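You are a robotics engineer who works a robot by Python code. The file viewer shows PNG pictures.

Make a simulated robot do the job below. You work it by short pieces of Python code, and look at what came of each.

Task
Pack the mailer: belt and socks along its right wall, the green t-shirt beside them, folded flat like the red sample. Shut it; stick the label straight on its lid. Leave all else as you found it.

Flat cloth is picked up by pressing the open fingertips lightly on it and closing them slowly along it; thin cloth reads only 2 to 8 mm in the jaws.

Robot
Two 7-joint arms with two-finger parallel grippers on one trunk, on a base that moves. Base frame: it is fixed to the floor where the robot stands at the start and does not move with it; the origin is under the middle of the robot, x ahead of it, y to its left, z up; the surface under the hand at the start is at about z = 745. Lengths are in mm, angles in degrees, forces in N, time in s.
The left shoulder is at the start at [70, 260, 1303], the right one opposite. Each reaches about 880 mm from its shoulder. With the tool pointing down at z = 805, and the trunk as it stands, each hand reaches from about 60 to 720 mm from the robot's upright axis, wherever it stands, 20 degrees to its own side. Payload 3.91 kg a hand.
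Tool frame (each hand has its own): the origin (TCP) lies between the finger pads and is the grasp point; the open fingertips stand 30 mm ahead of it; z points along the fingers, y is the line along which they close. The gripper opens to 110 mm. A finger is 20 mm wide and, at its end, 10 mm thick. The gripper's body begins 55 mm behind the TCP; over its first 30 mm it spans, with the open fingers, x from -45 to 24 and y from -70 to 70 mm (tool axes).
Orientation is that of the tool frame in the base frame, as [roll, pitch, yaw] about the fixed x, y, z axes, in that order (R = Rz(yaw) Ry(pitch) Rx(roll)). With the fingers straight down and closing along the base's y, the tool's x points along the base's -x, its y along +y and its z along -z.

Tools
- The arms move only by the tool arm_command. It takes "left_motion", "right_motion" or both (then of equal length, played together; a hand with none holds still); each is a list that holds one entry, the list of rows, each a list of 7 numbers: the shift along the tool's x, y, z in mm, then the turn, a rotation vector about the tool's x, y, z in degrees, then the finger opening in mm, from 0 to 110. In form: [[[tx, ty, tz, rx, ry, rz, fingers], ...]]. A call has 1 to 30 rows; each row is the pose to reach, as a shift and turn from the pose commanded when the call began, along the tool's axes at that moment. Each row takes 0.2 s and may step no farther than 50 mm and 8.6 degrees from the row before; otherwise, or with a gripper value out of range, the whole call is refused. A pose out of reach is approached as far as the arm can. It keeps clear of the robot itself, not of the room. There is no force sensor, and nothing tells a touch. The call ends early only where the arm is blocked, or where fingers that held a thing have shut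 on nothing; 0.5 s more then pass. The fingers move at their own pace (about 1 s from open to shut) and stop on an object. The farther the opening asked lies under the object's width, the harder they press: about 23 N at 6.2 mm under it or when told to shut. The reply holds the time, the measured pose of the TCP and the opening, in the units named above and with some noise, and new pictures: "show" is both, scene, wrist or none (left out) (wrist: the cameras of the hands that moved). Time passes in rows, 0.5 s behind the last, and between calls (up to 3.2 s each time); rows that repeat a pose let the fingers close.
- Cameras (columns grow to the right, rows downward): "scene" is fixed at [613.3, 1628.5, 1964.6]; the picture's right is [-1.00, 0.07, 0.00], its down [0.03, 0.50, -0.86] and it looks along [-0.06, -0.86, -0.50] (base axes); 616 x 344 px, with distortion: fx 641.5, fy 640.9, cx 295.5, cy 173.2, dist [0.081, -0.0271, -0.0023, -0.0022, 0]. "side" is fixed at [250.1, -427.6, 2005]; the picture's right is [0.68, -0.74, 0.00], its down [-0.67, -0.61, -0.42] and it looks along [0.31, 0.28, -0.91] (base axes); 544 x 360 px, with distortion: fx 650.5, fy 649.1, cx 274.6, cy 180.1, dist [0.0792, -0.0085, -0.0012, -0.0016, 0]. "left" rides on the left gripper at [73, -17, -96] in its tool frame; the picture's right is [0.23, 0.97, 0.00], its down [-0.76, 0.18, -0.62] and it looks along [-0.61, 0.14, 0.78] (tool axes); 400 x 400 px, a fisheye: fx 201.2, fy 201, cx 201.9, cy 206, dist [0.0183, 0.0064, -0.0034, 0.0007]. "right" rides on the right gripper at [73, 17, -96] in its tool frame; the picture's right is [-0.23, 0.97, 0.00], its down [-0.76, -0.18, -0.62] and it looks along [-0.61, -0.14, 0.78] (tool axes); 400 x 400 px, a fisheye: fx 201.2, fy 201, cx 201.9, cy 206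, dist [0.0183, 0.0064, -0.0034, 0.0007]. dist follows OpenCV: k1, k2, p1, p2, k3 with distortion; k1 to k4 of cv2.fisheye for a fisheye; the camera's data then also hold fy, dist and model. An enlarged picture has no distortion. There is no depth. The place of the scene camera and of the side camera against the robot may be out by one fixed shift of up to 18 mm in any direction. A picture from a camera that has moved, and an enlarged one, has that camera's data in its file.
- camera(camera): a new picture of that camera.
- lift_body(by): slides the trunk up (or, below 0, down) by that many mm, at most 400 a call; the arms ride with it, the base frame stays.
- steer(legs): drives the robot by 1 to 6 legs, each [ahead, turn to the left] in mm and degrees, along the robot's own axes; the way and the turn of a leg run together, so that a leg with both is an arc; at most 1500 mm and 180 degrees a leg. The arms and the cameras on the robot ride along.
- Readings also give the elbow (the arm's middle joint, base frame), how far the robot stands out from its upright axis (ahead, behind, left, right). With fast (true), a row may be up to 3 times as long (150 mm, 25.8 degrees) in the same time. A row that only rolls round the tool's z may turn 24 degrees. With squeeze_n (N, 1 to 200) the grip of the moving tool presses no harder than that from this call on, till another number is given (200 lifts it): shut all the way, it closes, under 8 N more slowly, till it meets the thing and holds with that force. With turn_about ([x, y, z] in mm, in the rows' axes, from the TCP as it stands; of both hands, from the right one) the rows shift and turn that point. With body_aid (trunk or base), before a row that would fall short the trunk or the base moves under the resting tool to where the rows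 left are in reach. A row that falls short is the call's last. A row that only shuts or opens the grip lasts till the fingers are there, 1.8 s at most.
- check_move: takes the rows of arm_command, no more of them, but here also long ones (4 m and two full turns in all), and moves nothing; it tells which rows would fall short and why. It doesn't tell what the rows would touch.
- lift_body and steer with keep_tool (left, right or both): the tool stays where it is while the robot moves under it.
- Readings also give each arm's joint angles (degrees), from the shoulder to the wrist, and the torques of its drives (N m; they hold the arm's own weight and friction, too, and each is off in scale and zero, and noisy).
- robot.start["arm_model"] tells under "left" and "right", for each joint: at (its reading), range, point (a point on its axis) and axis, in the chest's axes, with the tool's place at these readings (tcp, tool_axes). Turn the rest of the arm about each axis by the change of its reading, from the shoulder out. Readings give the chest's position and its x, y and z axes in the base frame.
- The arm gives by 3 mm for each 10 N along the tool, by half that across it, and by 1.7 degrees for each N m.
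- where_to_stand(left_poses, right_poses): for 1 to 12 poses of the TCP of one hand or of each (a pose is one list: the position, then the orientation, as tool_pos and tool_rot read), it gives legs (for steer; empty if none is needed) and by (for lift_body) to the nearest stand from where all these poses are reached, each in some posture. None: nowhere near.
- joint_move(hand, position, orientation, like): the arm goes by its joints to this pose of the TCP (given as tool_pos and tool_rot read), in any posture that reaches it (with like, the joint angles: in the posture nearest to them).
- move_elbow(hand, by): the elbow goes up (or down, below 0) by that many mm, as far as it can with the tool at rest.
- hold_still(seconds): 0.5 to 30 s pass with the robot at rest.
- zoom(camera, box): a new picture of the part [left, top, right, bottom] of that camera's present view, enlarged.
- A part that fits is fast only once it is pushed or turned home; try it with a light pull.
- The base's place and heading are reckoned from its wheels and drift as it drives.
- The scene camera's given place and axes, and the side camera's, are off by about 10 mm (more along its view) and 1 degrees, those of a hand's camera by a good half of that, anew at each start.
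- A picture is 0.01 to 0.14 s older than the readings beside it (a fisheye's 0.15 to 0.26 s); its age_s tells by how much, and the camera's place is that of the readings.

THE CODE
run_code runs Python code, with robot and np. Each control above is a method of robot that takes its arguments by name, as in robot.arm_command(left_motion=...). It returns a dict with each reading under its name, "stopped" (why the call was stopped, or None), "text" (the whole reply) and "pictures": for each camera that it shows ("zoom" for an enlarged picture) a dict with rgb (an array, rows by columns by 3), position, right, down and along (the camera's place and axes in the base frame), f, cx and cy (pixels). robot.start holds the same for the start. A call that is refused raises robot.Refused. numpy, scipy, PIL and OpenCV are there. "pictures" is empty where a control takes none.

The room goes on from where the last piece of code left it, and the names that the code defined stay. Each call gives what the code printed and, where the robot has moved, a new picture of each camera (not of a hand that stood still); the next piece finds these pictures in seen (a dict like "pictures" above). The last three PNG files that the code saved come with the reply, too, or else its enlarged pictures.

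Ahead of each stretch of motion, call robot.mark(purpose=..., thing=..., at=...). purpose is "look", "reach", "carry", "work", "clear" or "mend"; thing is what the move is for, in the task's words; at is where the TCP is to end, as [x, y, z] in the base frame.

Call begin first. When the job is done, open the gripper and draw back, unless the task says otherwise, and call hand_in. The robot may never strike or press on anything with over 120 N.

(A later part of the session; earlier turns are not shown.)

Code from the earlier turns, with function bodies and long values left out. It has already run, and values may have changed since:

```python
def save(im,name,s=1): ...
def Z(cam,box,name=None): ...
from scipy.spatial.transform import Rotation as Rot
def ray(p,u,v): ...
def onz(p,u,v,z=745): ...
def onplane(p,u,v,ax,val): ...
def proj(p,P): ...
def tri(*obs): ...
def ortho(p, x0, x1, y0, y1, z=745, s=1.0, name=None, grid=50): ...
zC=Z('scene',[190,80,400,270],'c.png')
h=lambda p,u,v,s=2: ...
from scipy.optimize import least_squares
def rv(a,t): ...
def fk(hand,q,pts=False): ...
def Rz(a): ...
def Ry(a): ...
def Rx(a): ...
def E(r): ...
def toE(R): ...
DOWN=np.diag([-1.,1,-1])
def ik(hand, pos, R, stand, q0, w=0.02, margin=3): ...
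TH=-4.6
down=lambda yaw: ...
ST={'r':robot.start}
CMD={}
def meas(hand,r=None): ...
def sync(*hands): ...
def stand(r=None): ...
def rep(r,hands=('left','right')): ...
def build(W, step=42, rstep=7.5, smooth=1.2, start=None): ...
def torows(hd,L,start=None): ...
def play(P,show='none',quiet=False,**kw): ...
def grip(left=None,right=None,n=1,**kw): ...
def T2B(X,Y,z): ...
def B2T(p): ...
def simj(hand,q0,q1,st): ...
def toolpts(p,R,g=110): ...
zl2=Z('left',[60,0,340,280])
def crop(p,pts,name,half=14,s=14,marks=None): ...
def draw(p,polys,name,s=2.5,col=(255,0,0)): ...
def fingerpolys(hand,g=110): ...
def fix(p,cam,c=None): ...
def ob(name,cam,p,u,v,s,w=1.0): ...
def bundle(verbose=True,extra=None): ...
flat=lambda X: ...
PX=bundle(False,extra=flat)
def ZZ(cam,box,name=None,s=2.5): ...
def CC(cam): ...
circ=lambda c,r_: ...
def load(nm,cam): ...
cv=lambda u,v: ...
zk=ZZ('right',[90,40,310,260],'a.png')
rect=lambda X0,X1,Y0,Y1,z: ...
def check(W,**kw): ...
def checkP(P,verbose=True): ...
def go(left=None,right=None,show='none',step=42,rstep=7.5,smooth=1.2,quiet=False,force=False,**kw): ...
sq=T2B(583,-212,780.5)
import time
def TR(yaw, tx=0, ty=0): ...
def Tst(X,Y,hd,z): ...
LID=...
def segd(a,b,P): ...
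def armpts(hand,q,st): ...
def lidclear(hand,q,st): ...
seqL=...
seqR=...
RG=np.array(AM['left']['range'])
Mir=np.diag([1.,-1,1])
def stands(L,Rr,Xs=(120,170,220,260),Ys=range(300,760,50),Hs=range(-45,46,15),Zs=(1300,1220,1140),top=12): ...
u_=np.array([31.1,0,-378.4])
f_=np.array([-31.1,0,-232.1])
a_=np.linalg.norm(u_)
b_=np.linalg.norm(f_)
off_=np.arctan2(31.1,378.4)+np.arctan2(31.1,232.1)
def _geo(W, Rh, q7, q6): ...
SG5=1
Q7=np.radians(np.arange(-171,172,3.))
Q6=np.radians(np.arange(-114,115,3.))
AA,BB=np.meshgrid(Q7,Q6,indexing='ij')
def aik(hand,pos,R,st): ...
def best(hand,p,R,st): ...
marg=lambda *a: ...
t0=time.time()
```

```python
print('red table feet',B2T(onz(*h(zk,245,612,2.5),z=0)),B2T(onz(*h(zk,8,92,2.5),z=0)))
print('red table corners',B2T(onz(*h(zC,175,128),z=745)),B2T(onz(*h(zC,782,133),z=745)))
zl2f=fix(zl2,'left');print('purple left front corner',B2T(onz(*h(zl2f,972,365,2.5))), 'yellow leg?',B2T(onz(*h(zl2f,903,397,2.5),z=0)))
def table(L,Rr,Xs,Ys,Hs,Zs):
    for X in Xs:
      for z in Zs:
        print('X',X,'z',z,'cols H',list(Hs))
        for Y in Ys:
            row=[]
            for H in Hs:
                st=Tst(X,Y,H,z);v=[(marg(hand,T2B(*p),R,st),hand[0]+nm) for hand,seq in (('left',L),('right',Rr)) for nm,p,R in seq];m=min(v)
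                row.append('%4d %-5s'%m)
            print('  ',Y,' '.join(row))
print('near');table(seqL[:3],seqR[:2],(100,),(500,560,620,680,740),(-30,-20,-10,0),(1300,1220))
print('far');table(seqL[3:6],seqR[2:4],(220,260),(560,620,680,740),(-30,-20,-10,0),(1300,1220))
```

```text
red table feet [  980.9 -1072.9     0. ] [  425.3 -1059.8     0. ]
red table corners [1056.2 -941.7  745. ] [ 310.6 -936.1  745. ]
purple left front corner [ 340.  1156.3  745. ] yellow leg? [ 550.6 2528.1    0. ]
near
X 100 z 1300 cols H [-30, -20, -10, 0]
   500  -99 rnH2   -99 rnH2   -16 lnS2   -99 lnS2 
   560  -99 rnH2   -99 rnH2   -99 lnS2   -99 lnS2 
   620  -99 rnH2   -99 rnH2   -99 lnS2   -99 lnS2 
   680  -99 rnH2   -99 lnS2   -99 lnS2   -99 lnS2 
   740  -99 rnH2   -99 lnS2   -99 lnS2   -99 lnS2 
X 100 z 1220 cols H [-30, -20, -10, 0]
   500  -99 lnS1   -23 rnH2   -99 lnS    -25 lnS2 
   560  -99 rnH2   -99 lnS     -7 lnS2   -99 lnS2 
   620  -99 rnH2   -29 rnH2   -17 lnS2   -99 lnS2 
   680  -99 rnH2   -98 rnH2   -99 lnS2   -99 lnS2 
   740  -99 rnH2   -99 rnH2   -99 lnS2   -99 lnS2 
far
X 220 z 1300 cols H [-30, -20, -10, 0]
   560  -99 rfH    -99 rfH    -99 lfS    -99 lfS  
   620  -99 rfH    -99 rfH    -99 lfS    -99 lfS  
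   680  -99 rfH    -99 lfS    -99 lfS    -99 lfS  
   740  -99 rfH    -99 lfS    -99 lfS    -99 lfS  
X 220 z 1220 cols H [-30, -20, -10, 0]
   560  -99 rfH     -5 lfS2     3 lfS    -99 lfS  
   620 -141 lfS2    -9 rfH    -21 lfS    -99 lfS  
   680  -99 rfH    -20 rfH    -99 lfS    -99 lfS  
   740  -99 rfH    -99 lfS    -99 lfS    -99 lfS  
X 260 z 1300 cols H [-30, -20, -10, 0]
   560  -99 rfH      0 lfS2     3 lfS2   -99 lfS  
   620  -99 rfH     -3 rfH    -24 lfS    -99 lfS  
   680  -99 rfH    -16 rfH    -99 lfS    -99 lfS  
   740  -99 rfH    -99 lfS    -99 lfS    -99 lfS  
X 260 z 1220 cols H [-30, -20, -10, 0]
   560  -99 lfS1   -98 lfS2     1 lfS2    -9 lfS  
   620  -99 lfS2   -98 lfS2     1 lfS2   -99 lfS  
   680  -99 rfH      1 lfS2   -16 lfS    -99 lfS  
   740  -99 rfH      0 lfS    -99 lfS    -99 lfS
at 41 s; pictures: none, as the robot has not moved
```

```python
from scipy.optimize import differential_evolution
def chestclear(p,R,st):
    Rc=Rz(st[2]);c=np.array([st[0],st[1],st[3]]);m=1e3
    for k in (0,100,190,240):
        a=Rc.T@(p-k*R[:,2]-c)
        m=min(m,np.linalg.norm([max(0,a[0]-112),max(0,abs(a[1])-175),max(0,-190-a[2])]))
    return m
def score(st,L,Rr,verbose=False):
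    v=[]
    for hand,seq in (('left',L),('right',Rr)):
        for nm,p,R in seq:
            P=T2B(*p);m,q,el=best(hand,P,R,st);cc=chestclear(P,R,st)
            if q is None:
                S=Rz(st[2])@[70,260 if hand=='left' else -260,0]+[st[0],st[1],st[3]];m=-30-abs(np.linalg.norm(P-190*R[:,2]-S)-500)/10
            v.append(min(m,(cc-90)/3))
            if verbose: print('  ',hand[0],nm,round(m),None if q is None else (np.round(q).astype(int),B2T(el).round(),lidclear(hand,q,st)),round(cc))
    return min(v)
def opt(L,Rr,b=((60,265),(300,780),(-55,30),(1130,1400)),it=25,seed=0):
    s=differential_evolution(lambda x:-score(Tst(*x),L,Rr),b,maxiter=it,popsize=10,seed=seed,polish=False,tol=0.02)
    print(np.round(s.x),round(-s.fun,1));score(Tst(*s.x),L,Rr,True);return s.x
nL=[('nS',(400,600,775),TR(-270)),('nS1',(553,600,880),TR(-270,-8)),('nS2',(700,600,790),TR(-270,-20))]
nR=[('nH',(492,260,775),TR(90)),('nH2',(610,260,790),TR(90,-20))]
fL=[('fS',(908,597,775),TR(-270)),('fS1',(753,600,880),TR(-270,8)),('fS2',(605,600,795),TR(-270,20))]
fR=[('fH',(812,260,775),TR(90)),('fH2',(700,260,790),TR(90,20))]
t0=time.time();opt(nL,nR);opt(fL,fR);opt(nL+fL,nR+fR);print(time.time()-t0)
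```

```text
[ 251.  368.   -1. 1400.] 25.4
   l nS 33 (array([  31,   39, -111,  111,  -34,  -60, -132]), array([ 475.,  843., 1126.]), 525) 206
   l nS1 25 (array([  67,   33, -120,  114,  -59,  -27, -102]), array([ 625.,  807., 1255.]), 454) 247
   l nS2 26 (array([  62,   13, -121,   52,  -58,   13, -135]), array([ 647.,  686., 1210.]), 445) 464
   r nH 28 (array([  48,   12, -119,   96,  -55,  -45,   80]), array([ 586.,   52., 1136.]), 101) 234
   r nH2 26 (array([  60,    5, -120,   69,  -58,    1,   66]), array([ 638.,   96., 1196.]), 36) 383
[ 264.  401.   -5. 1321.] 22.9
   l fS 24 (array([  68,    6, -122,   26,  -53,   18, -142]), array([ 702.,  635., 1162.]), 473) 530
   l fS1 23 (array([  85,   31, -124,  107,  -55,  -22, -102]), array([ 707.,  795., 1276.]), 444) 330
   l fS2 24 (array([  57,   33, -118,  120,  -58,  -66,  -96]), array([ 644.,  813., 1128.]), 456) 175
   r fH 23 (array([  66,    0, -108,   45,  -61,   -5,   42]), array([ 653.,  134., 1157.]), 36) 461
   r fH2 29 (array([  64,   15, -113,   96,  -55,  -47,   69]), array([ 632.,   36., 1145.]), 51) 278
[ 261.  409.   -9. 1352.] 15.3
   l nS 23 (array([  34,   31, -116,  121,  -60,  -69,  -90]), array([ 571.,  800., 1064.]), 525) 151
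   l nS1 15 (array([  70,   33, -121,  129,  -63,  -31,  -81]), array([ 700.,  793., 1224.]), 453) 196
   l nS2 26 (array([  68,   26, -121,   79,  -56,    6, -117]), array([ 708.,  747., 1206.]), 445) 412
   l fS 19 (array([  64,    6, -128,   22,  -48,   23, -138]), array([ 701.,  623., 1169.]), 466) 531
   l fS1 28 (array([  78,   35, -118,  105,  -56,  -26, -105]), array([ 710.,  802., 1268.]), 444) 326
   l fS2 28 (array([  49,   38, -114,  116,  -41,  -68, -114]), array([ 629.,  830., 1136.]), 455) 191
   r nH 21 (array([  58,   10, -126,  107,  -58,  -42,   87]), array([ 590.,   56., 1134.]), 95) 202
   r nH2 24 (array([  67,    4, -122,   77,  -60,    3,   67]), array([ 630.,   91., 1187.]), 37) 367
   r fH 15 (array([ 52,  -8, -56,  18, -55, -42,  -9]), array([ 604.,  171., 1138.]), 44) 478
   r fH2 36 (array([  58,   14, -108,   88,  -48,  -47,   54]), array([ 590.,   33., 1145.]), 68) 301
41.833388805389404
at 41 s; pictures: none, as the robot has not moved
```

```python
def score(st,L,Rr,verbose=False):
    v=[]
    for hand,seq in (('left',L),('right',Rr)):
        for nm,p,R in seq:
            P=T2B(*p);m,q,el=best(hand,P,R,st);cc=chestclear(P,R,st);lc=300
            S=Rz(st[2])@[70,260 if hand=='left' else -260,0]+[st[0],st[1],st[3]];W=P-190*R[:,2]
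            if q is None: m=-30-abs(np.linalg.norm(W-S)-500)/10
            elif hand=='right': lc=min(segd(S,el,LID),segd(el,W,LID))
            v.append(min(m,(cc-90)/3,(lc-85)/2))
            if verbose: print('  ',hand[0],nm,round(m),None if q is None else (np.round(q).astype(int),B2T(el).round(),round(lc)),round(cc))
    return min(v)
bb=((60,290),(300,780),(-55,30),(1130,1425))
t0=time.time();opt(nL,nR,bb);opt(fL,fR,bb);opt(nL+fL,nR+fR,bb,it=35);print(time.time()-t0)
```

```text
[ 162.  568.  -13. 1358.] 8.7
   l nS 20 (array([  55,    4, -127,  105,  -61,  -43,  -66]), array([ 582.,  740., 1125.]), 300) 190
   l nS1 25 (array([  78,   14, -122,  105,  -57,  -12,  -79]), array([ 657.,  789., 1264.]), 300) 298
   l nS2 19 (array([  64,   -4, -127,   24,  -63,   33, -129]), array([ 597.,  681., 1175.]), 300) 508
   r nH 32 (array([  61,   29, -115,   93,  -51,  -27,   47]), array([ 423.,   78., 1178.]), 216) 322
   r nH2 18 (array([  65,    0, -128,   33,  -66,   24,   28]), array([ 505.,  247., 1184.]), 102) 498
[ 218.  655.  -17. 1160.] 11.9
   l fS 16 (array([  83,   -7, -130,   23,  -65,   32, -123]), array([ 694.,  709., 1097.]), 300) 564
   l fS1 24 (array([ 108,    9, -122,  102,  -60,    4,  -72]), array([ 720.,  805., 1259.]), 300) 383
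   l fS2 12 (array([  97,  -11, -126,  122,  -71,  -24,  -30]), array([ 683.,  682., 1186.]), 300) 195
   r fH 17 (array([  82,   -3, -130,   19,  -66,   34,   15]), array([ 575.,  321., 1089.]), 131) 573
   r fH2 30 (array([  87,   36, -110,   99,  -54,  -20,   42]), array([ 459.,  103., 1131.]), 109) 396
[ 186.  606.  -15. 1135.] 2.0
   l nS 3 (array([  90,  -18, -119,  141,  -71,  -22,   -9]), array([ 621.,  605., 1120.]), 300) 96
   l nS1 15 (array([ 106,   13, -109,  129,  -63,    9,  -51]), array([ 688.,  797., 1229.]), 300) 252
   l nS2 22 (array([  95,   13, -121,   85,  -62,   28,  -93]), array([ 700.,  798., 1153.]), 300) 415
   l fS 2 (array([  86,   -6, -145,   22,  -57,   47, -120]), array([ 665.,  682., 1082.]), 300) 587
   l fS1 21 (array([ 109,   15, -121,  100,  -63,    6,  -81]), array([ 685.,  812., 1244.]), 300) 404
   l fS2 10 (array([ 108,   -9, -137,  128,  -55,  -24,  -36]), array([ 647.,  665., 1229.]), 300) 214
   r nH 14 (array([  90,   38, -114,  128,  -70,  -15,   72]), array([ 433.,   50., 1123.]), 212) 286
   r nH2 17 (array([  99,   16, -129,   85,  -67,   27,   51]), array([ 519.,  162., 1171.]), 92) 421
   r fH 2 (array([  86,   -8, -145,   21,  -58,   46,   30]), array([ 558.,  305., 1081.]), 123) 584
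   r fH2 29 (array([  92,   29, -114,   98,  -55,  -17,   51]), array([ 475.,   92., 1135.]), 106) 399
47.294580698013306
at 41 s; pictures: none, as the robot has not moved
```

```python
nR=[('nH',(492,260,775),TR(90)),('nH2',(610,260,790),TR(90,-15))]
for X,Y,H in ((215,655,-16),(200,680,-17),(225,690,-18),(200,630,-14)):
    print(X,Y,H,'near',[round(score(Tst(X,Y,H,z),nL,nR)) for z in (1200,1250,1300,1350)],'far',[round(score(Tst(X,Y,H,z),fL,fR)) for z in (1120,1160,1200,1240)])
score(Tst(215,655,-16,1300),nL,nR,True);score(Tst(215,655,-16,1160),fL,fR,True)
st=stand();Rc=Rz(st[2]);pk=Rc@[275,-255,0]+[st[0],st[1],900];print(pk,best('right',pk,Rz(st[2]+90)@DOWN,st))
check({'right':[(sq+[0,0,85],None,73),(pk,Rz(st[2]+85)@DOWN,40)]})
```

```text
215 655 -16 near [-3, 1, 8, 10] far [10, 6, -6, -22]
200 680 -17 near [4, 5, 8, 10] far [-7, -15, -27, -50]
225 690 -18 near [-3, 1, 7, 10] far [6, 7, -5, -20]
200 630 -14 near [0, 3, 8, 9] far [1, -7, -17, -49]
   l nS 10 (array([  58,  -13, -125,  107,  -74,  -37,  -39]), array([ 611.,  695., 1096.]), 300) 125
   l nS1 24 (array([  86,    1, -122,  112,  -56,   -8,  -57]), array([ 711.,  763., 1260.]), 300) 257
   l nS2 25 (array([  74,    2, -121,   60,  -59,   20, -102]), array([ 696.,  774., 1179.]), 300) 454
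   r nH 31 (array([  67,   43, -115,  106,  -53,  -27,   42]), array([ 401.,   83., 1172.]), 217) 308
   r nH2 22 (array([  77,   21, -125,   72,  -61,    9,   38]), array([ 516.,  183., 1201.]), 102) 452
   l fS 6 (array([  83,  -10, -141,   21,  -59,   42, -117]), array([ 680.,  703., 1092.]), 300) 570
   l fS1 21 (array([ 109,    6, -126,  100,  -56,    6,  -72]), array([ 707.,  800., 1269.]), 300) 388
   l fS2 11 (array([  96,  -10, -124,  121,  -73,  -24,  -33]), array([ 681.,  695., 1179.]), 300) 199
   r fH 19 (array([  84,    1, -128,   26,  -65,   30,   18]), array([ 576.,  302., 1101.]), 123) 572
   r fH2 30 (array([  86,   37, -109,   99,  -54,  -20,   42]), array([ 460.,  101., 1129.]), 109) 395
[ 421.2 -303.3  900. ] (np.float64(1.8414186637961905), array([  91.2,   26.9, -140.9,  142.2,  -52.6,  -36.7,  102. ]), array([ 539.2, -480.3, 1284. ]))
15 rows: every row is in reach
at 41 s; pictures: scene, side
```

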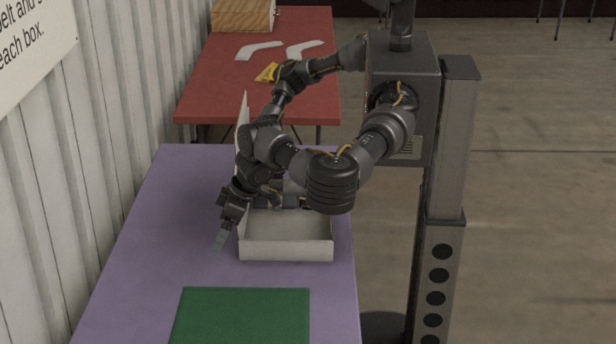

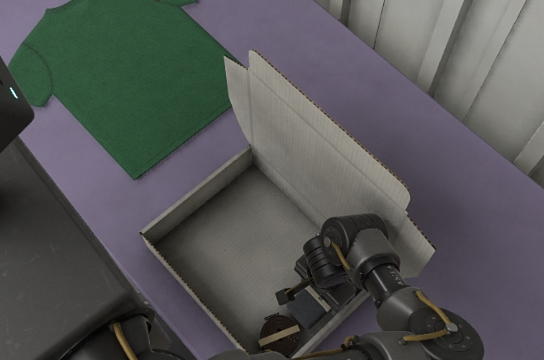

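```python
pk[2]=885
robot.mark(purpose='clear',thing='socks',at=[float(pk[0]),float(pk[1]),965])
r=go(right=[(sq+[0,0,85],None,73),(pk,Rz(st[2]+85)@DOWN,40)],rstep=8.3)
r=robot.lift_body(by=80);rep(r);sync()
sd5=ZZ('side',[130,130,420,360],'a.png')
st=stand();A=armpts('right',np.array(r['right_joint angles']),st)
for dh in range(0,100,10):
    B=(A-[st[0],st[1],0])@Rz(dh).T+[st[0],st[1],0];print(dh,[round(segd(B[i],B[i+1],LID)) for i in range(3)],end='; ')
```

```text
right [ 420.7 -302.4  885.6] [ 179.9    0.  -103.2] w 41.0 q [  77   35 -120  140  -73  -36  108] elb [498.0, -519.0, 1213.0]
t 44.2 stand [ 184.5  -12.4   -8.1 1301.9]
dev {'right': array([-0.5,  0.9,  0.6])}
left [ 710.1  347.5 1158.6] [179.8  24.9 171.8] w 110.0 q [ 98  72 -94 126 -76 -16 142] elb [480.0, 564.1, 1399.0]
right [ 421.7 -302.6  965.3] [ 179.9   -0.1 -103.3] w 41.0 q [  77   35 -120  140  -73  -36  108] elb [498.0, -519.0, 1293.0]
t 45.8 stand [ 184.9  -12.3   -8.1 1381.7]
0 [291, 224, 239]; 10 [209, 155, 197]; 20 [149, 105, 162]; 30 [143, 81, 139]; 40 [151, 70, 126]; 50 [156, 65, 125]; 60 [155, 70, 135]; 70 [156, 100, 156]; 80 [191, 172, 195]; 90 [243, 246, 251];
at 46 s; pictures: scene, right, left, side, a.png
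```

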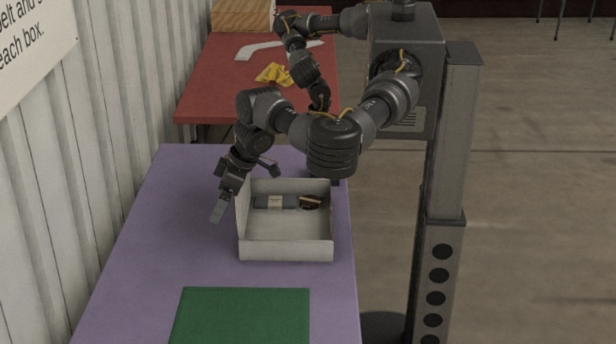

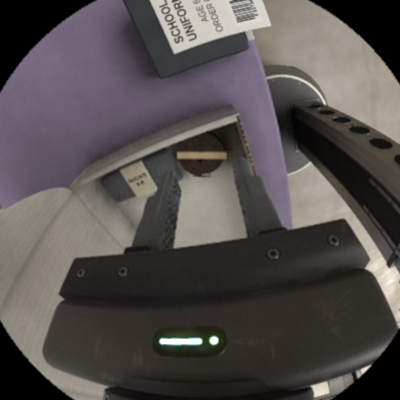

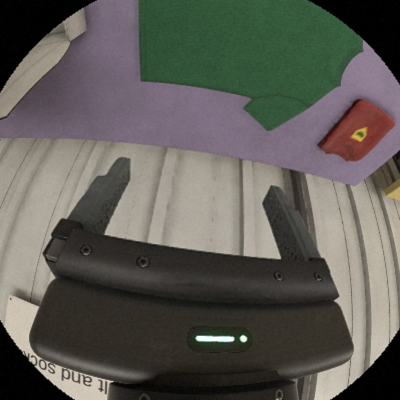

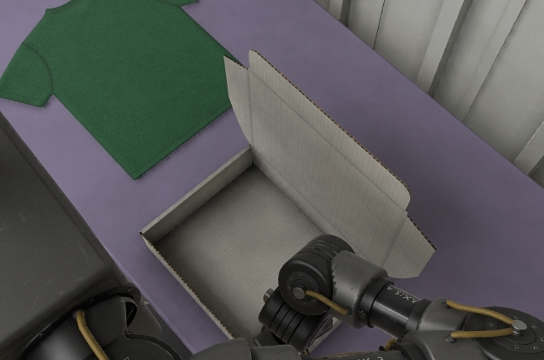

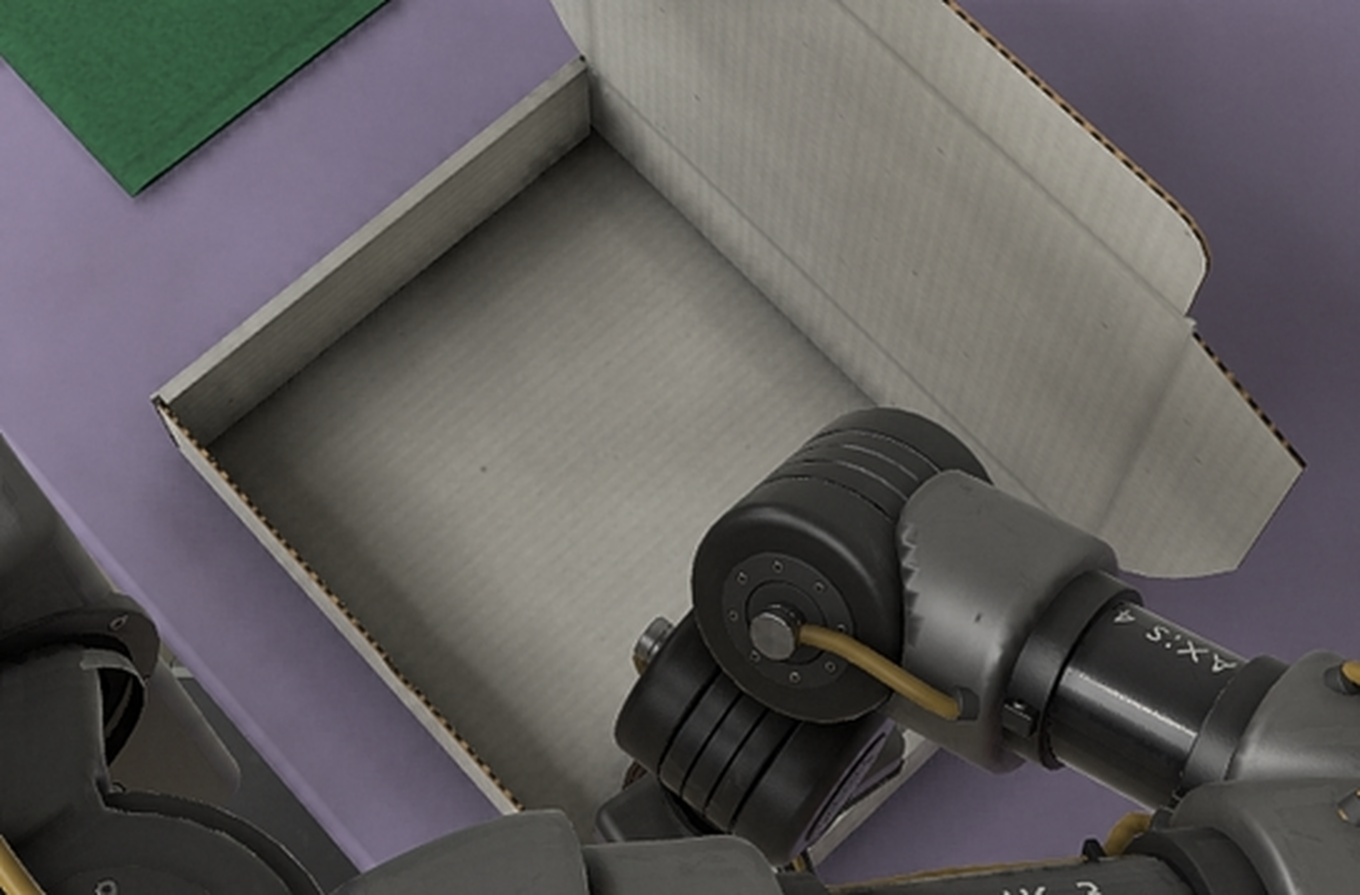

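```python
def simlegs(st,legs,n=12):
    x,y,hh=st[:3];out=[]
    for a,t in legs:
        for i in range(n):
            d=t/n;c=a/n*np.sinc(np.radians(d)/2/np.pi);x+=c*np.cos(np.radians(hh+d/2));y+=c*np.sin(np.radians(hh+d/2));hh+=d;out.append((x,y,hh,st[3]))
    return out
def legclear(legs,P=None):
    P=LID if P is None else P;m=[]
    for s in simlegs(stand(),legs):
        v=1e3
        for hd in ('left','right'):
            A=armpts(hd,np.array(ST['r'][hd+'_joint angles']),s);v=min(v,*[segd(A[i],A[i+1],P) for i in range(3)])
        m.append(round(v))
    return m
B=Tst(225,655,-17,0)
def f(x):
    e=simlegs(stand(),[[-130,x[0]],[x[1],0],[120,B[2]-stand()[2]-x[0]]])[-1];return [e[0]-B[0],e[1]-B[1]]
x=least_squares(f,[88,600]).x;legs=[[-130,float(x[0])],[float(x[1]),0],[120,float(B[2]-stand()[2]-x[0])]];print(legs,legclear(legs))
```

```text
[[-130, 89.9018700556293], [671.8481978983192, 0], [120, -103.44793730182117]] [182, 143, 118, 106, 100, 98, 101, 106, 116, 142, 187, 243, 273, 304, 335, 366, 398, 429, 461, 493, 530, 569, 606, 646, 621, 596, 563, 518, 464, 401, 337, 270, 217, 195, 214, 264]
at 46 s; pictures: none, as the robot has not moved
```

```python
robot.mark(purpose='reach',thing='green t-shirt',at=[float(a) for a in T2B(400,600,775)])
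r=robot.steer(legs=legs);rep(r);sync();print(r['robot x, y, heading'],B2T(np.r_[stand()[:2],0]),stand()[2]-TH)
```

```text
left [ 868.6  872.6 1159.5] [179.8  24.9 159.6] w 110.0 q [ 98  72 -94 126 -76 -16 142] elb [689.0, 1132.0, 1399.0]
right [448.9 297.5 965.4] [ 179.9    0.  -115.5] w 41.0 q [  77   36 -120  140  -73  -36  108] elb [478.0, 70.0, 1293.0]
t 57.8 stand [ 278.8  631.5  -20.2 1381.7]
[279.2, 628.3, -20.2] [227.3 651.8   0. ] -15.599958804558279
at 58 s; pictures: scene, right, left, side
```

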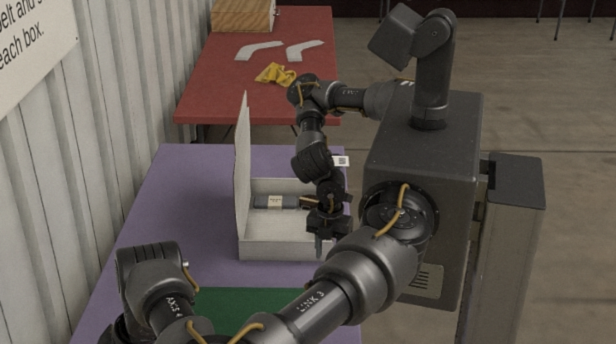

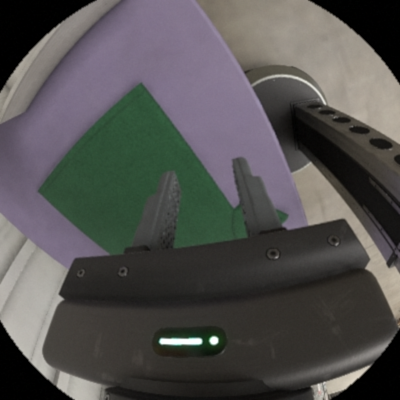

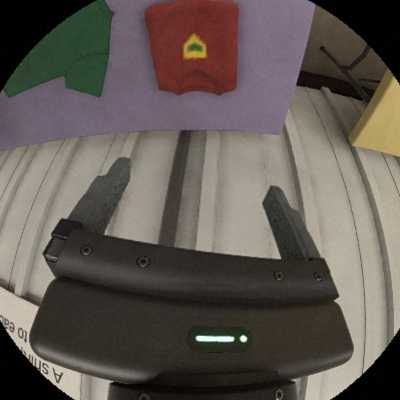

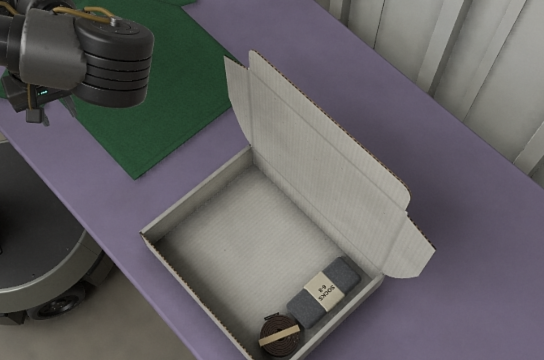

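```python
DR={'R':np.eye(3),'t':np.zeros(3)}   # world (start frame) -> present odometry frame
RT0=Rz(-4.6)
def T2B(X,Y,z): return DR['R']@RT0@np.array([X,Y,z],float)+DR['t']
def B2T(p): return RT0.T@DR['R'].T@(np.array(p,float)-DR['t'])
def TR(yaw,tx=0,ty=0): return DR['R']@RT0@Ry(-tx)@Rx(ty)@Rz(yaw)@DOWN
def toT(p,cam):
    # corrected picture -> table frame
    q=dict(p);M=RT0.T if cam in('side','scene') else RT0.T@DR['R'].T
    q['position']=RT0.T@np.array(p['position']) if cam in('side','scene') else B2T(p['position'])
    for k in('right','down','along'): q[k]=M@np.array(p[k])
    return q
def CT(cam): return toT(CC(cam),cam)
def ZT(cam,box,name=None,s=2.5): return toT(ZZ(cam,box,name,s),cam)
def mT(hand): return B2T(meas(hand)[0])
PT={k:RT0.T@v for k,v in PX.items()}
zr=ZZ('right',[20,60,300,260]);zl=ZZ('left',[0,0,260,130])
_=ortho(toT(zr,'right'),330,900,180,680,z=749,s=2,name='a.png')
_=ortho(toT(zl,'left'),780,1080,480,1080,z=749,s=2.2,name='b.png')
zsm=ZZ('left',[135,0,255,110]);_=ortho(toT(zsm,'left'),680,980,760,1040,z=765,s=3.3,name='c.png')
```

```text
at 58 s; pictures: a.png, b.png, c.png
```

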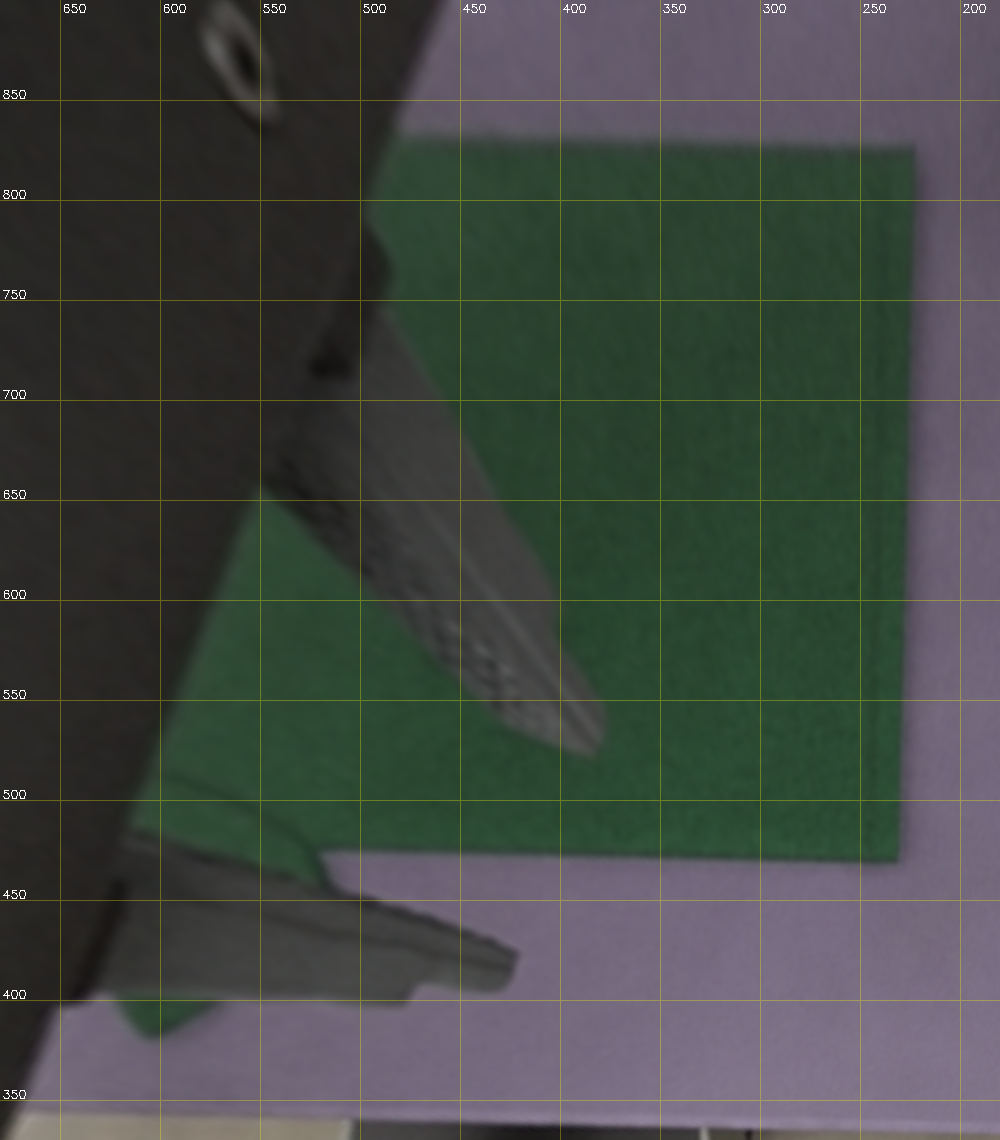

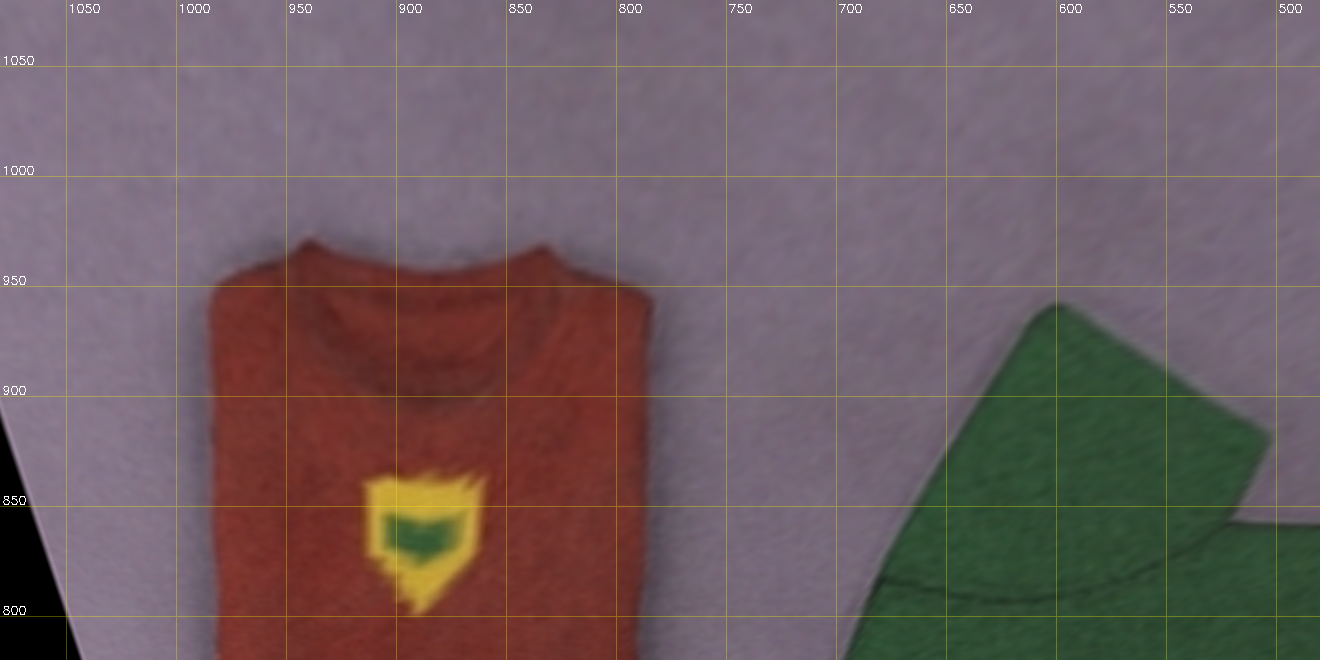

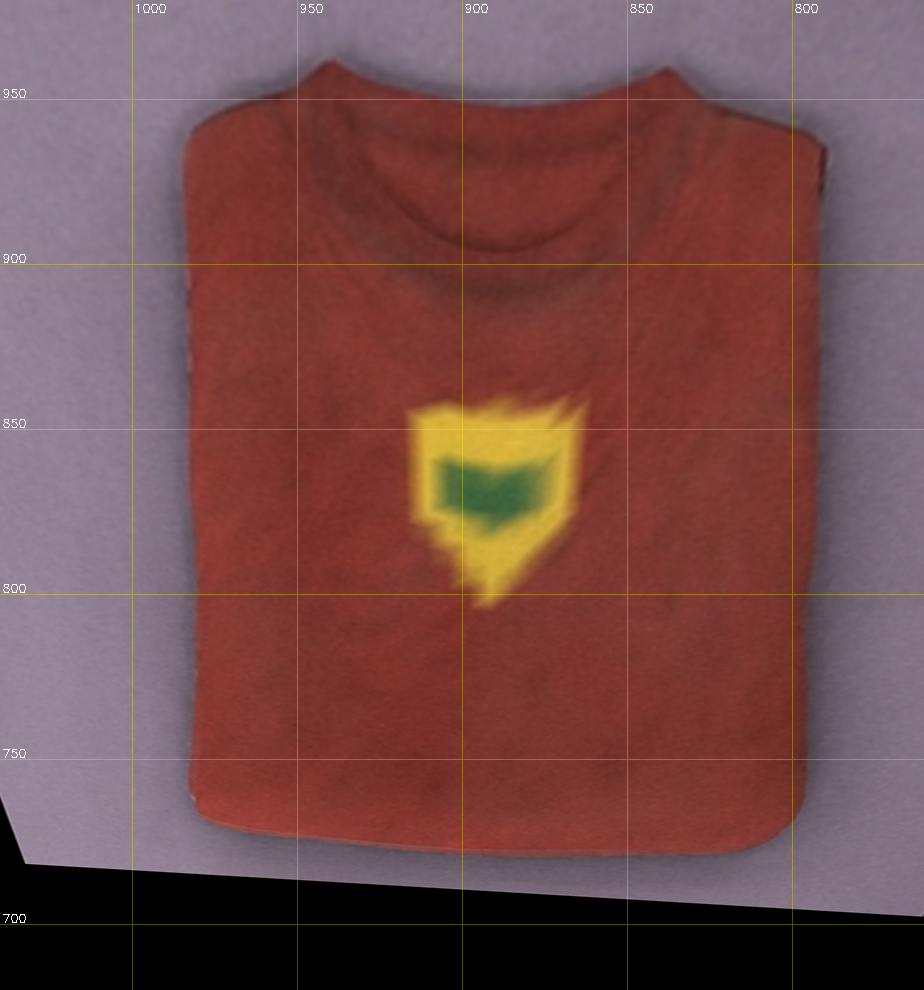

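```python
def refit(obs,zfree=True,verbose=True):
    # obs: (corrected picture in the odometry frame, u, v, table point)
    def f(x):
        Rr=Rz(x[0]);res=[]
        for p,u,v,P in obs:
            o,d=ray(p,u,v);w=Rr@RT0@np.array(P,float)+[x[1],x[2],x[3]]-o;res.append(w-d*(w@d))
        return np.r_[np.concatenate(res),x[3]*(0.3 if zfree else 100)]
    s=least_squares(f,[0,0,0,0]);DR['R']=Rz(s.x[0]);DR['t']=np.array([s.x[1],s.x[2],0])
    if verbose: print('drift',s.x.round(2).tolist(),'res',np.linalg.norm(s.fun[:-1].reshape(-1,3),axis=1))
def back(p,X,Y,z): u,v=proj(p,T2B(X,Y,z))[0];return p,u,v
obs=[back(zr,469,231,749)+(PT['hemN'],),back(zr,827,222,749)+(PT['hemF'],),back(zr,475,521,749)+(PT['apN'],),back(zl,843,521,749)+(PT['apF'],)]
refit(obs)
print(B2T(np.r_[stand()[:2],0]),mT('left'),mT('right'))
for nm,p,X,Y in (('cuffN top',zr,381,605),('cuffF top',zl,942,600),('cuffF low',zl,881,503)):
    u,v=proj(p,RT0@[X,Y,749])[0];print(nm,B2T(onz(p,u,v,748)))
WL=[(T2B(650,800,1020),TR(-110),70),(T2B(440,640,900),TR(-240),40),(T2B(410,610,850),TR(-270),40)]
WR=[(T2B(450,300,930),TR(85),40),(T2B(485,265,870),TR(90),36),(T2B(492,258,850),TR(90),36)]
P=build({'left':WL,'right':WR},rstep=8.3);checkP(P)
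```

```text
drift [-1.16, -2.69, 4.41, -6.88] res [2.6 0.7 0.7 2.5]
[217.2 652.2   0. ] [ 779.8  951.2 1159.5] [419.9 336.9 965.4]
cuffN top [371.8 609.5 748. ]
cuffF top [933.4 614.1 748. ]
cuffF low [874.2 515.6 748. ]
33 rows: left hand would fall short: row 22 (row 22: joint 3, 7 at its end (1 is at the shoulder); short by 13.0 mm and 233.0 degrees; another posture of the arm reaches the last pose; with body_aid the robot looks for a place from which the rows are in reach)
at 58 s; pictures: scene, side
```

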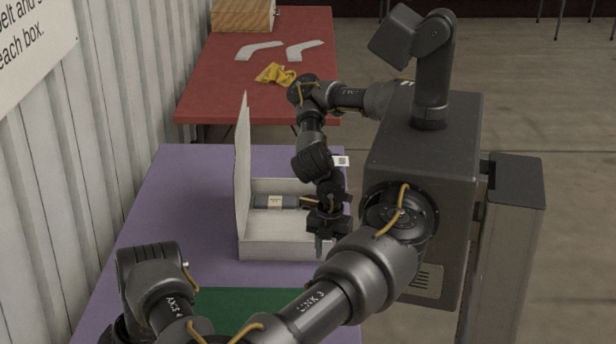

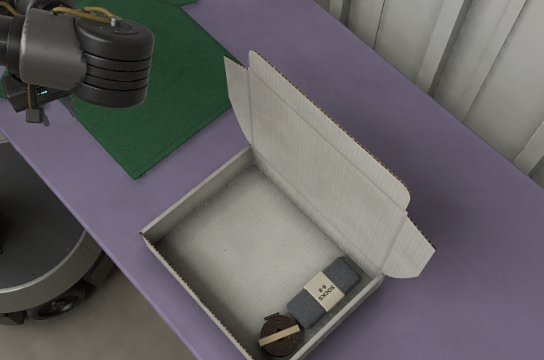

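```python
def torows(hd,L,start=None):
    p0,R0=start or CMD[hd];out=[];prev=np.zeros(3)
    for p,R,g in L:
        v=np.degrees(Rot.from_matrix(R0.T@R).as_rotvec());n=np.linalg.norm(v)
        if n>90:
            v2=v*(n-360)/n
            if np.linalg.norm(v2-prev)<np.linalg.norm(v-prev): v=v2
        prev=v;out.append([float(x) for x in np.r_[R0.T@(p-p0),v,np.clip(g,0,110)]])
    return out
WL=[(T2B(650,800,1020),TR(-110),70),(T2B(450,640,890),TR(-235),42),(T2B(408,606,830),TR(-270),40)]
WR=[(T2B(450,300,920),TR(85),40),(T2B(485,265,860),TR(90),36),(T2B(494,256,830),TR(90),34)]
r=go(left=WL,right=WR,rstep=8.3)
zl=ZT('left',[80,40,330,290]);zr=ZT('right',[80,40,330,290])
_=ortho(zl,340,560,480,740,z=746,s=4,name='a.png',grid=20)
_=ortho(zr,400,620,180,440,z=746,s=4,name='b.png',grid=20)
print(r['left_joint torques'],r['right_joint torques'])
```

```text
left [463.9 566.  829.9] [-179.9    0.   -95.7] w 39.0 q [  57  -12 -128  103  -68  -38  -47] elb [675.0, 651.0, 1168.0]
right [514.2 209.7 830.1] [179.9  -0.2 -96. ] w 35.0 q [  63   44 -116  103  -49  -28   39] elb [411.0, 49.0, 1238.0]
t 65.5 stand [ 278.3  631.4  -20.2 1381.8]
dev {'left': array([-0.1, -0.4, -0.1]), 'right': array([-0.3,  0.1,  0.1])}
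[15.26, -3.54, 3.33, 7.27, 0.09, -0.03, 0.0] [15.44, 3.92, 4.3, 3.27, 0.02, -0.05, 0.08]
at 66 s; pictures: scene, right, left, side, a.png, b.png
```

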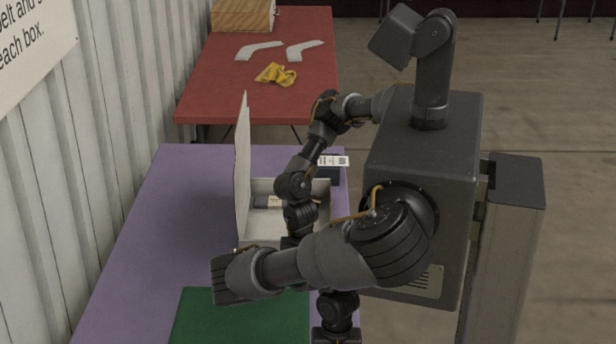

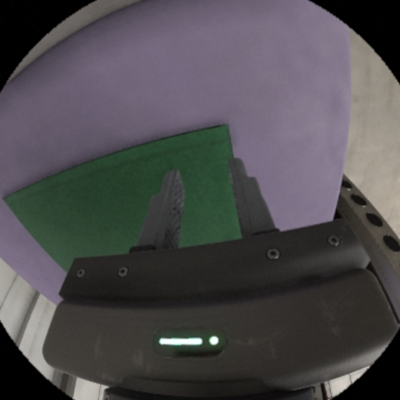

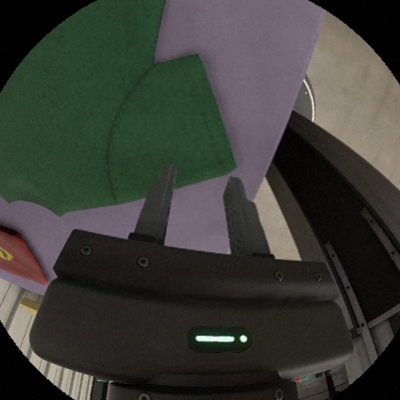

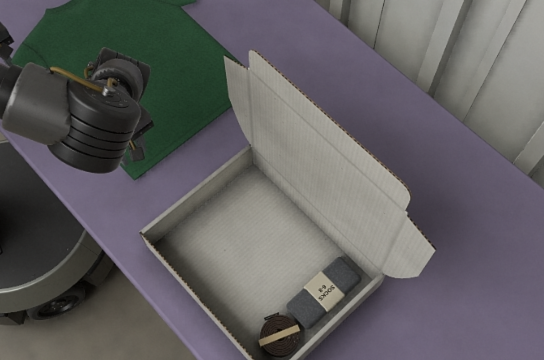

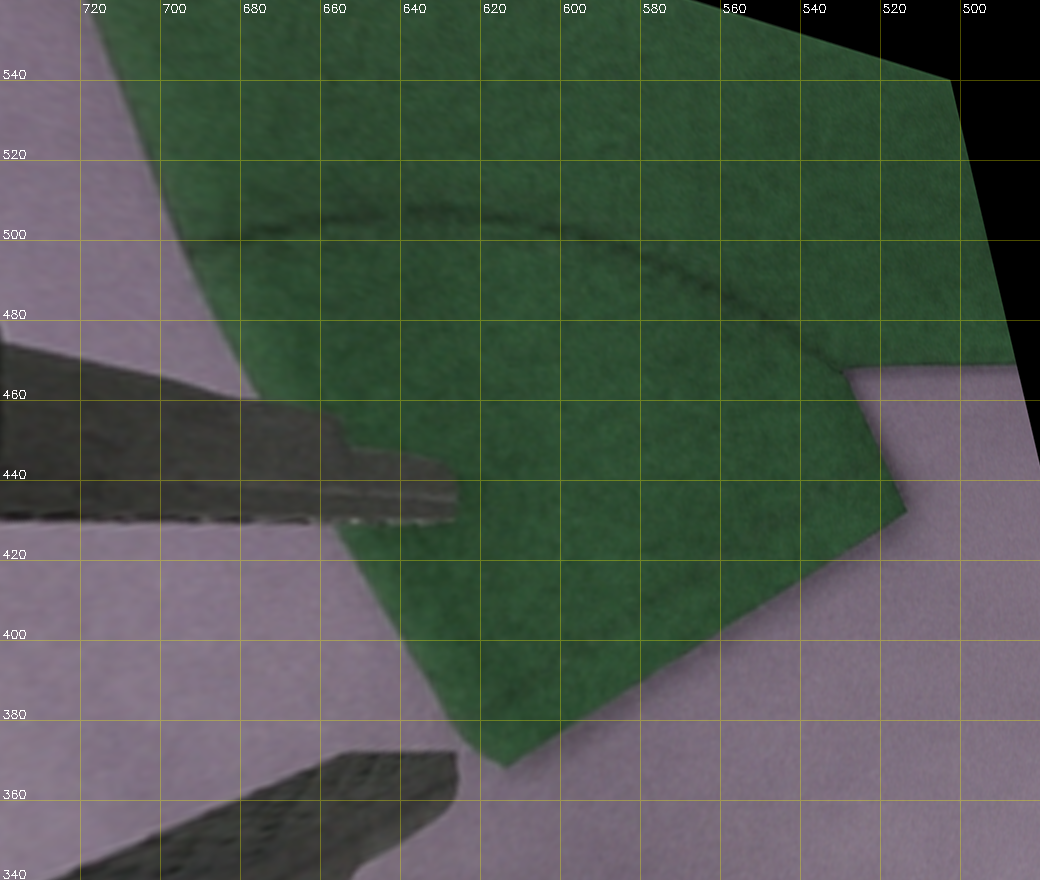

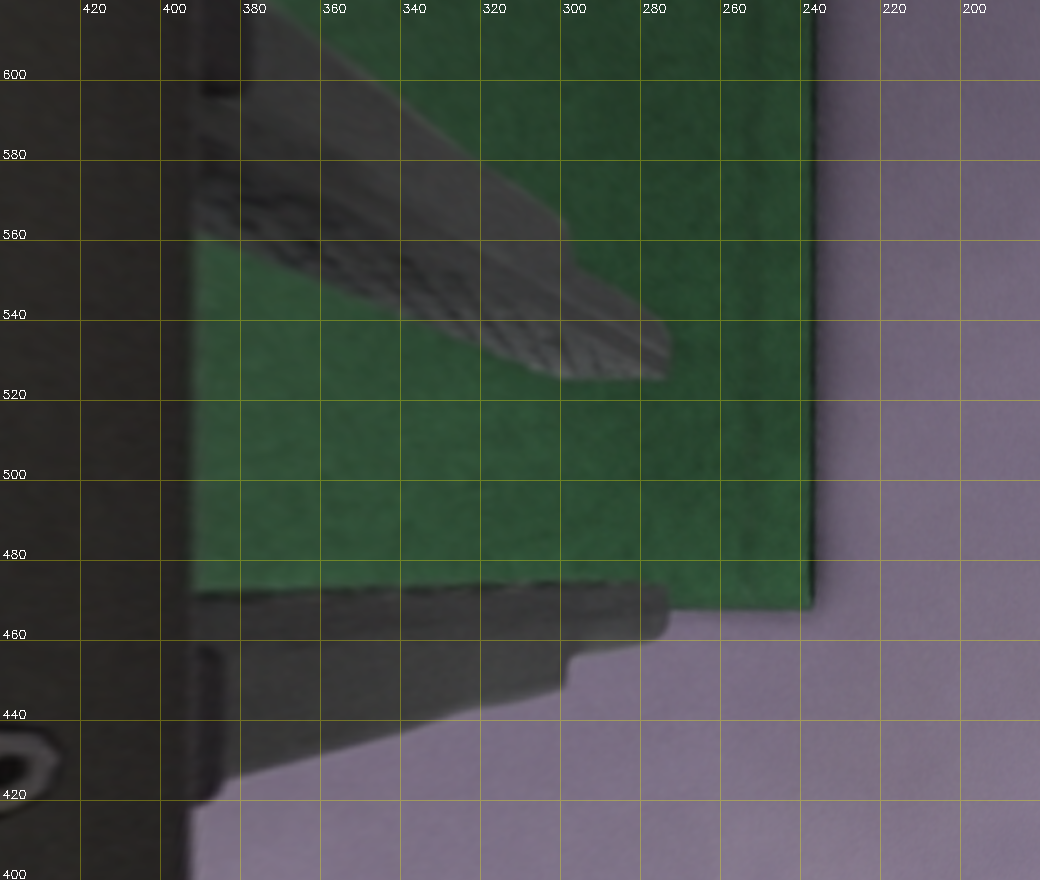

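```python
def jac(hand,q,st):
    Rc=Rz(st[2]);p0,_=fk(hand,q);return Rc@np.array([(fk(hand,q+np.eye(7)[i]*0.01)[0]-p0)/np.radians(0.01) for i in range(7)]).T/1000
robot.mark(purpose='reach',thing='green t-shirt, near sleeve and hem corner',at=[float(a) for a in T2B(404,610,774)])
r=go(left=[(T2B(404,610,790),TR(-270),40),(T2B(404,610,776),None,40,10)],right=[(T2B(494,254,790),TR(90),34),(T2B(494,254,776),None,34,10)],step=30)
print(r['left_joint torques'],r['right_joint torques'])
zl=ZT('left',[140,120,290,270],'a.png');zr=ZT('right',[130,110,280,260],'b.png')
```

```text
left [460.3 570.7 777.6] [-179.9   -0.1  -95.6] w 39.0 q [  48   -7 -125   93  -64  -43  -62] elb [657.0, 691.0, 1121.0]
right [514.6 207.3 777.8] [180.   -0.2 -96. ] w 32.2 q [  58   40 -116   92  -42  -26   32] elb [412.0, 66.0, 1207.0]
t 66.8 stand [ 277.9  631.8  -20.2 1382.5]
dev {'left': array([-0.2, -0.1,  1.6]), 'right': array([ 0.3, -0.3,  1.8])}
[13.33, -2.61, 1.99, 6.53, -0.01, -0.08, 0.0] [14.05, 5.11, 2.93, 2.84, -0.05, 0.09, 0.09]
at 67 s; pictures: scene, right, left, side, a.png, b.png
```

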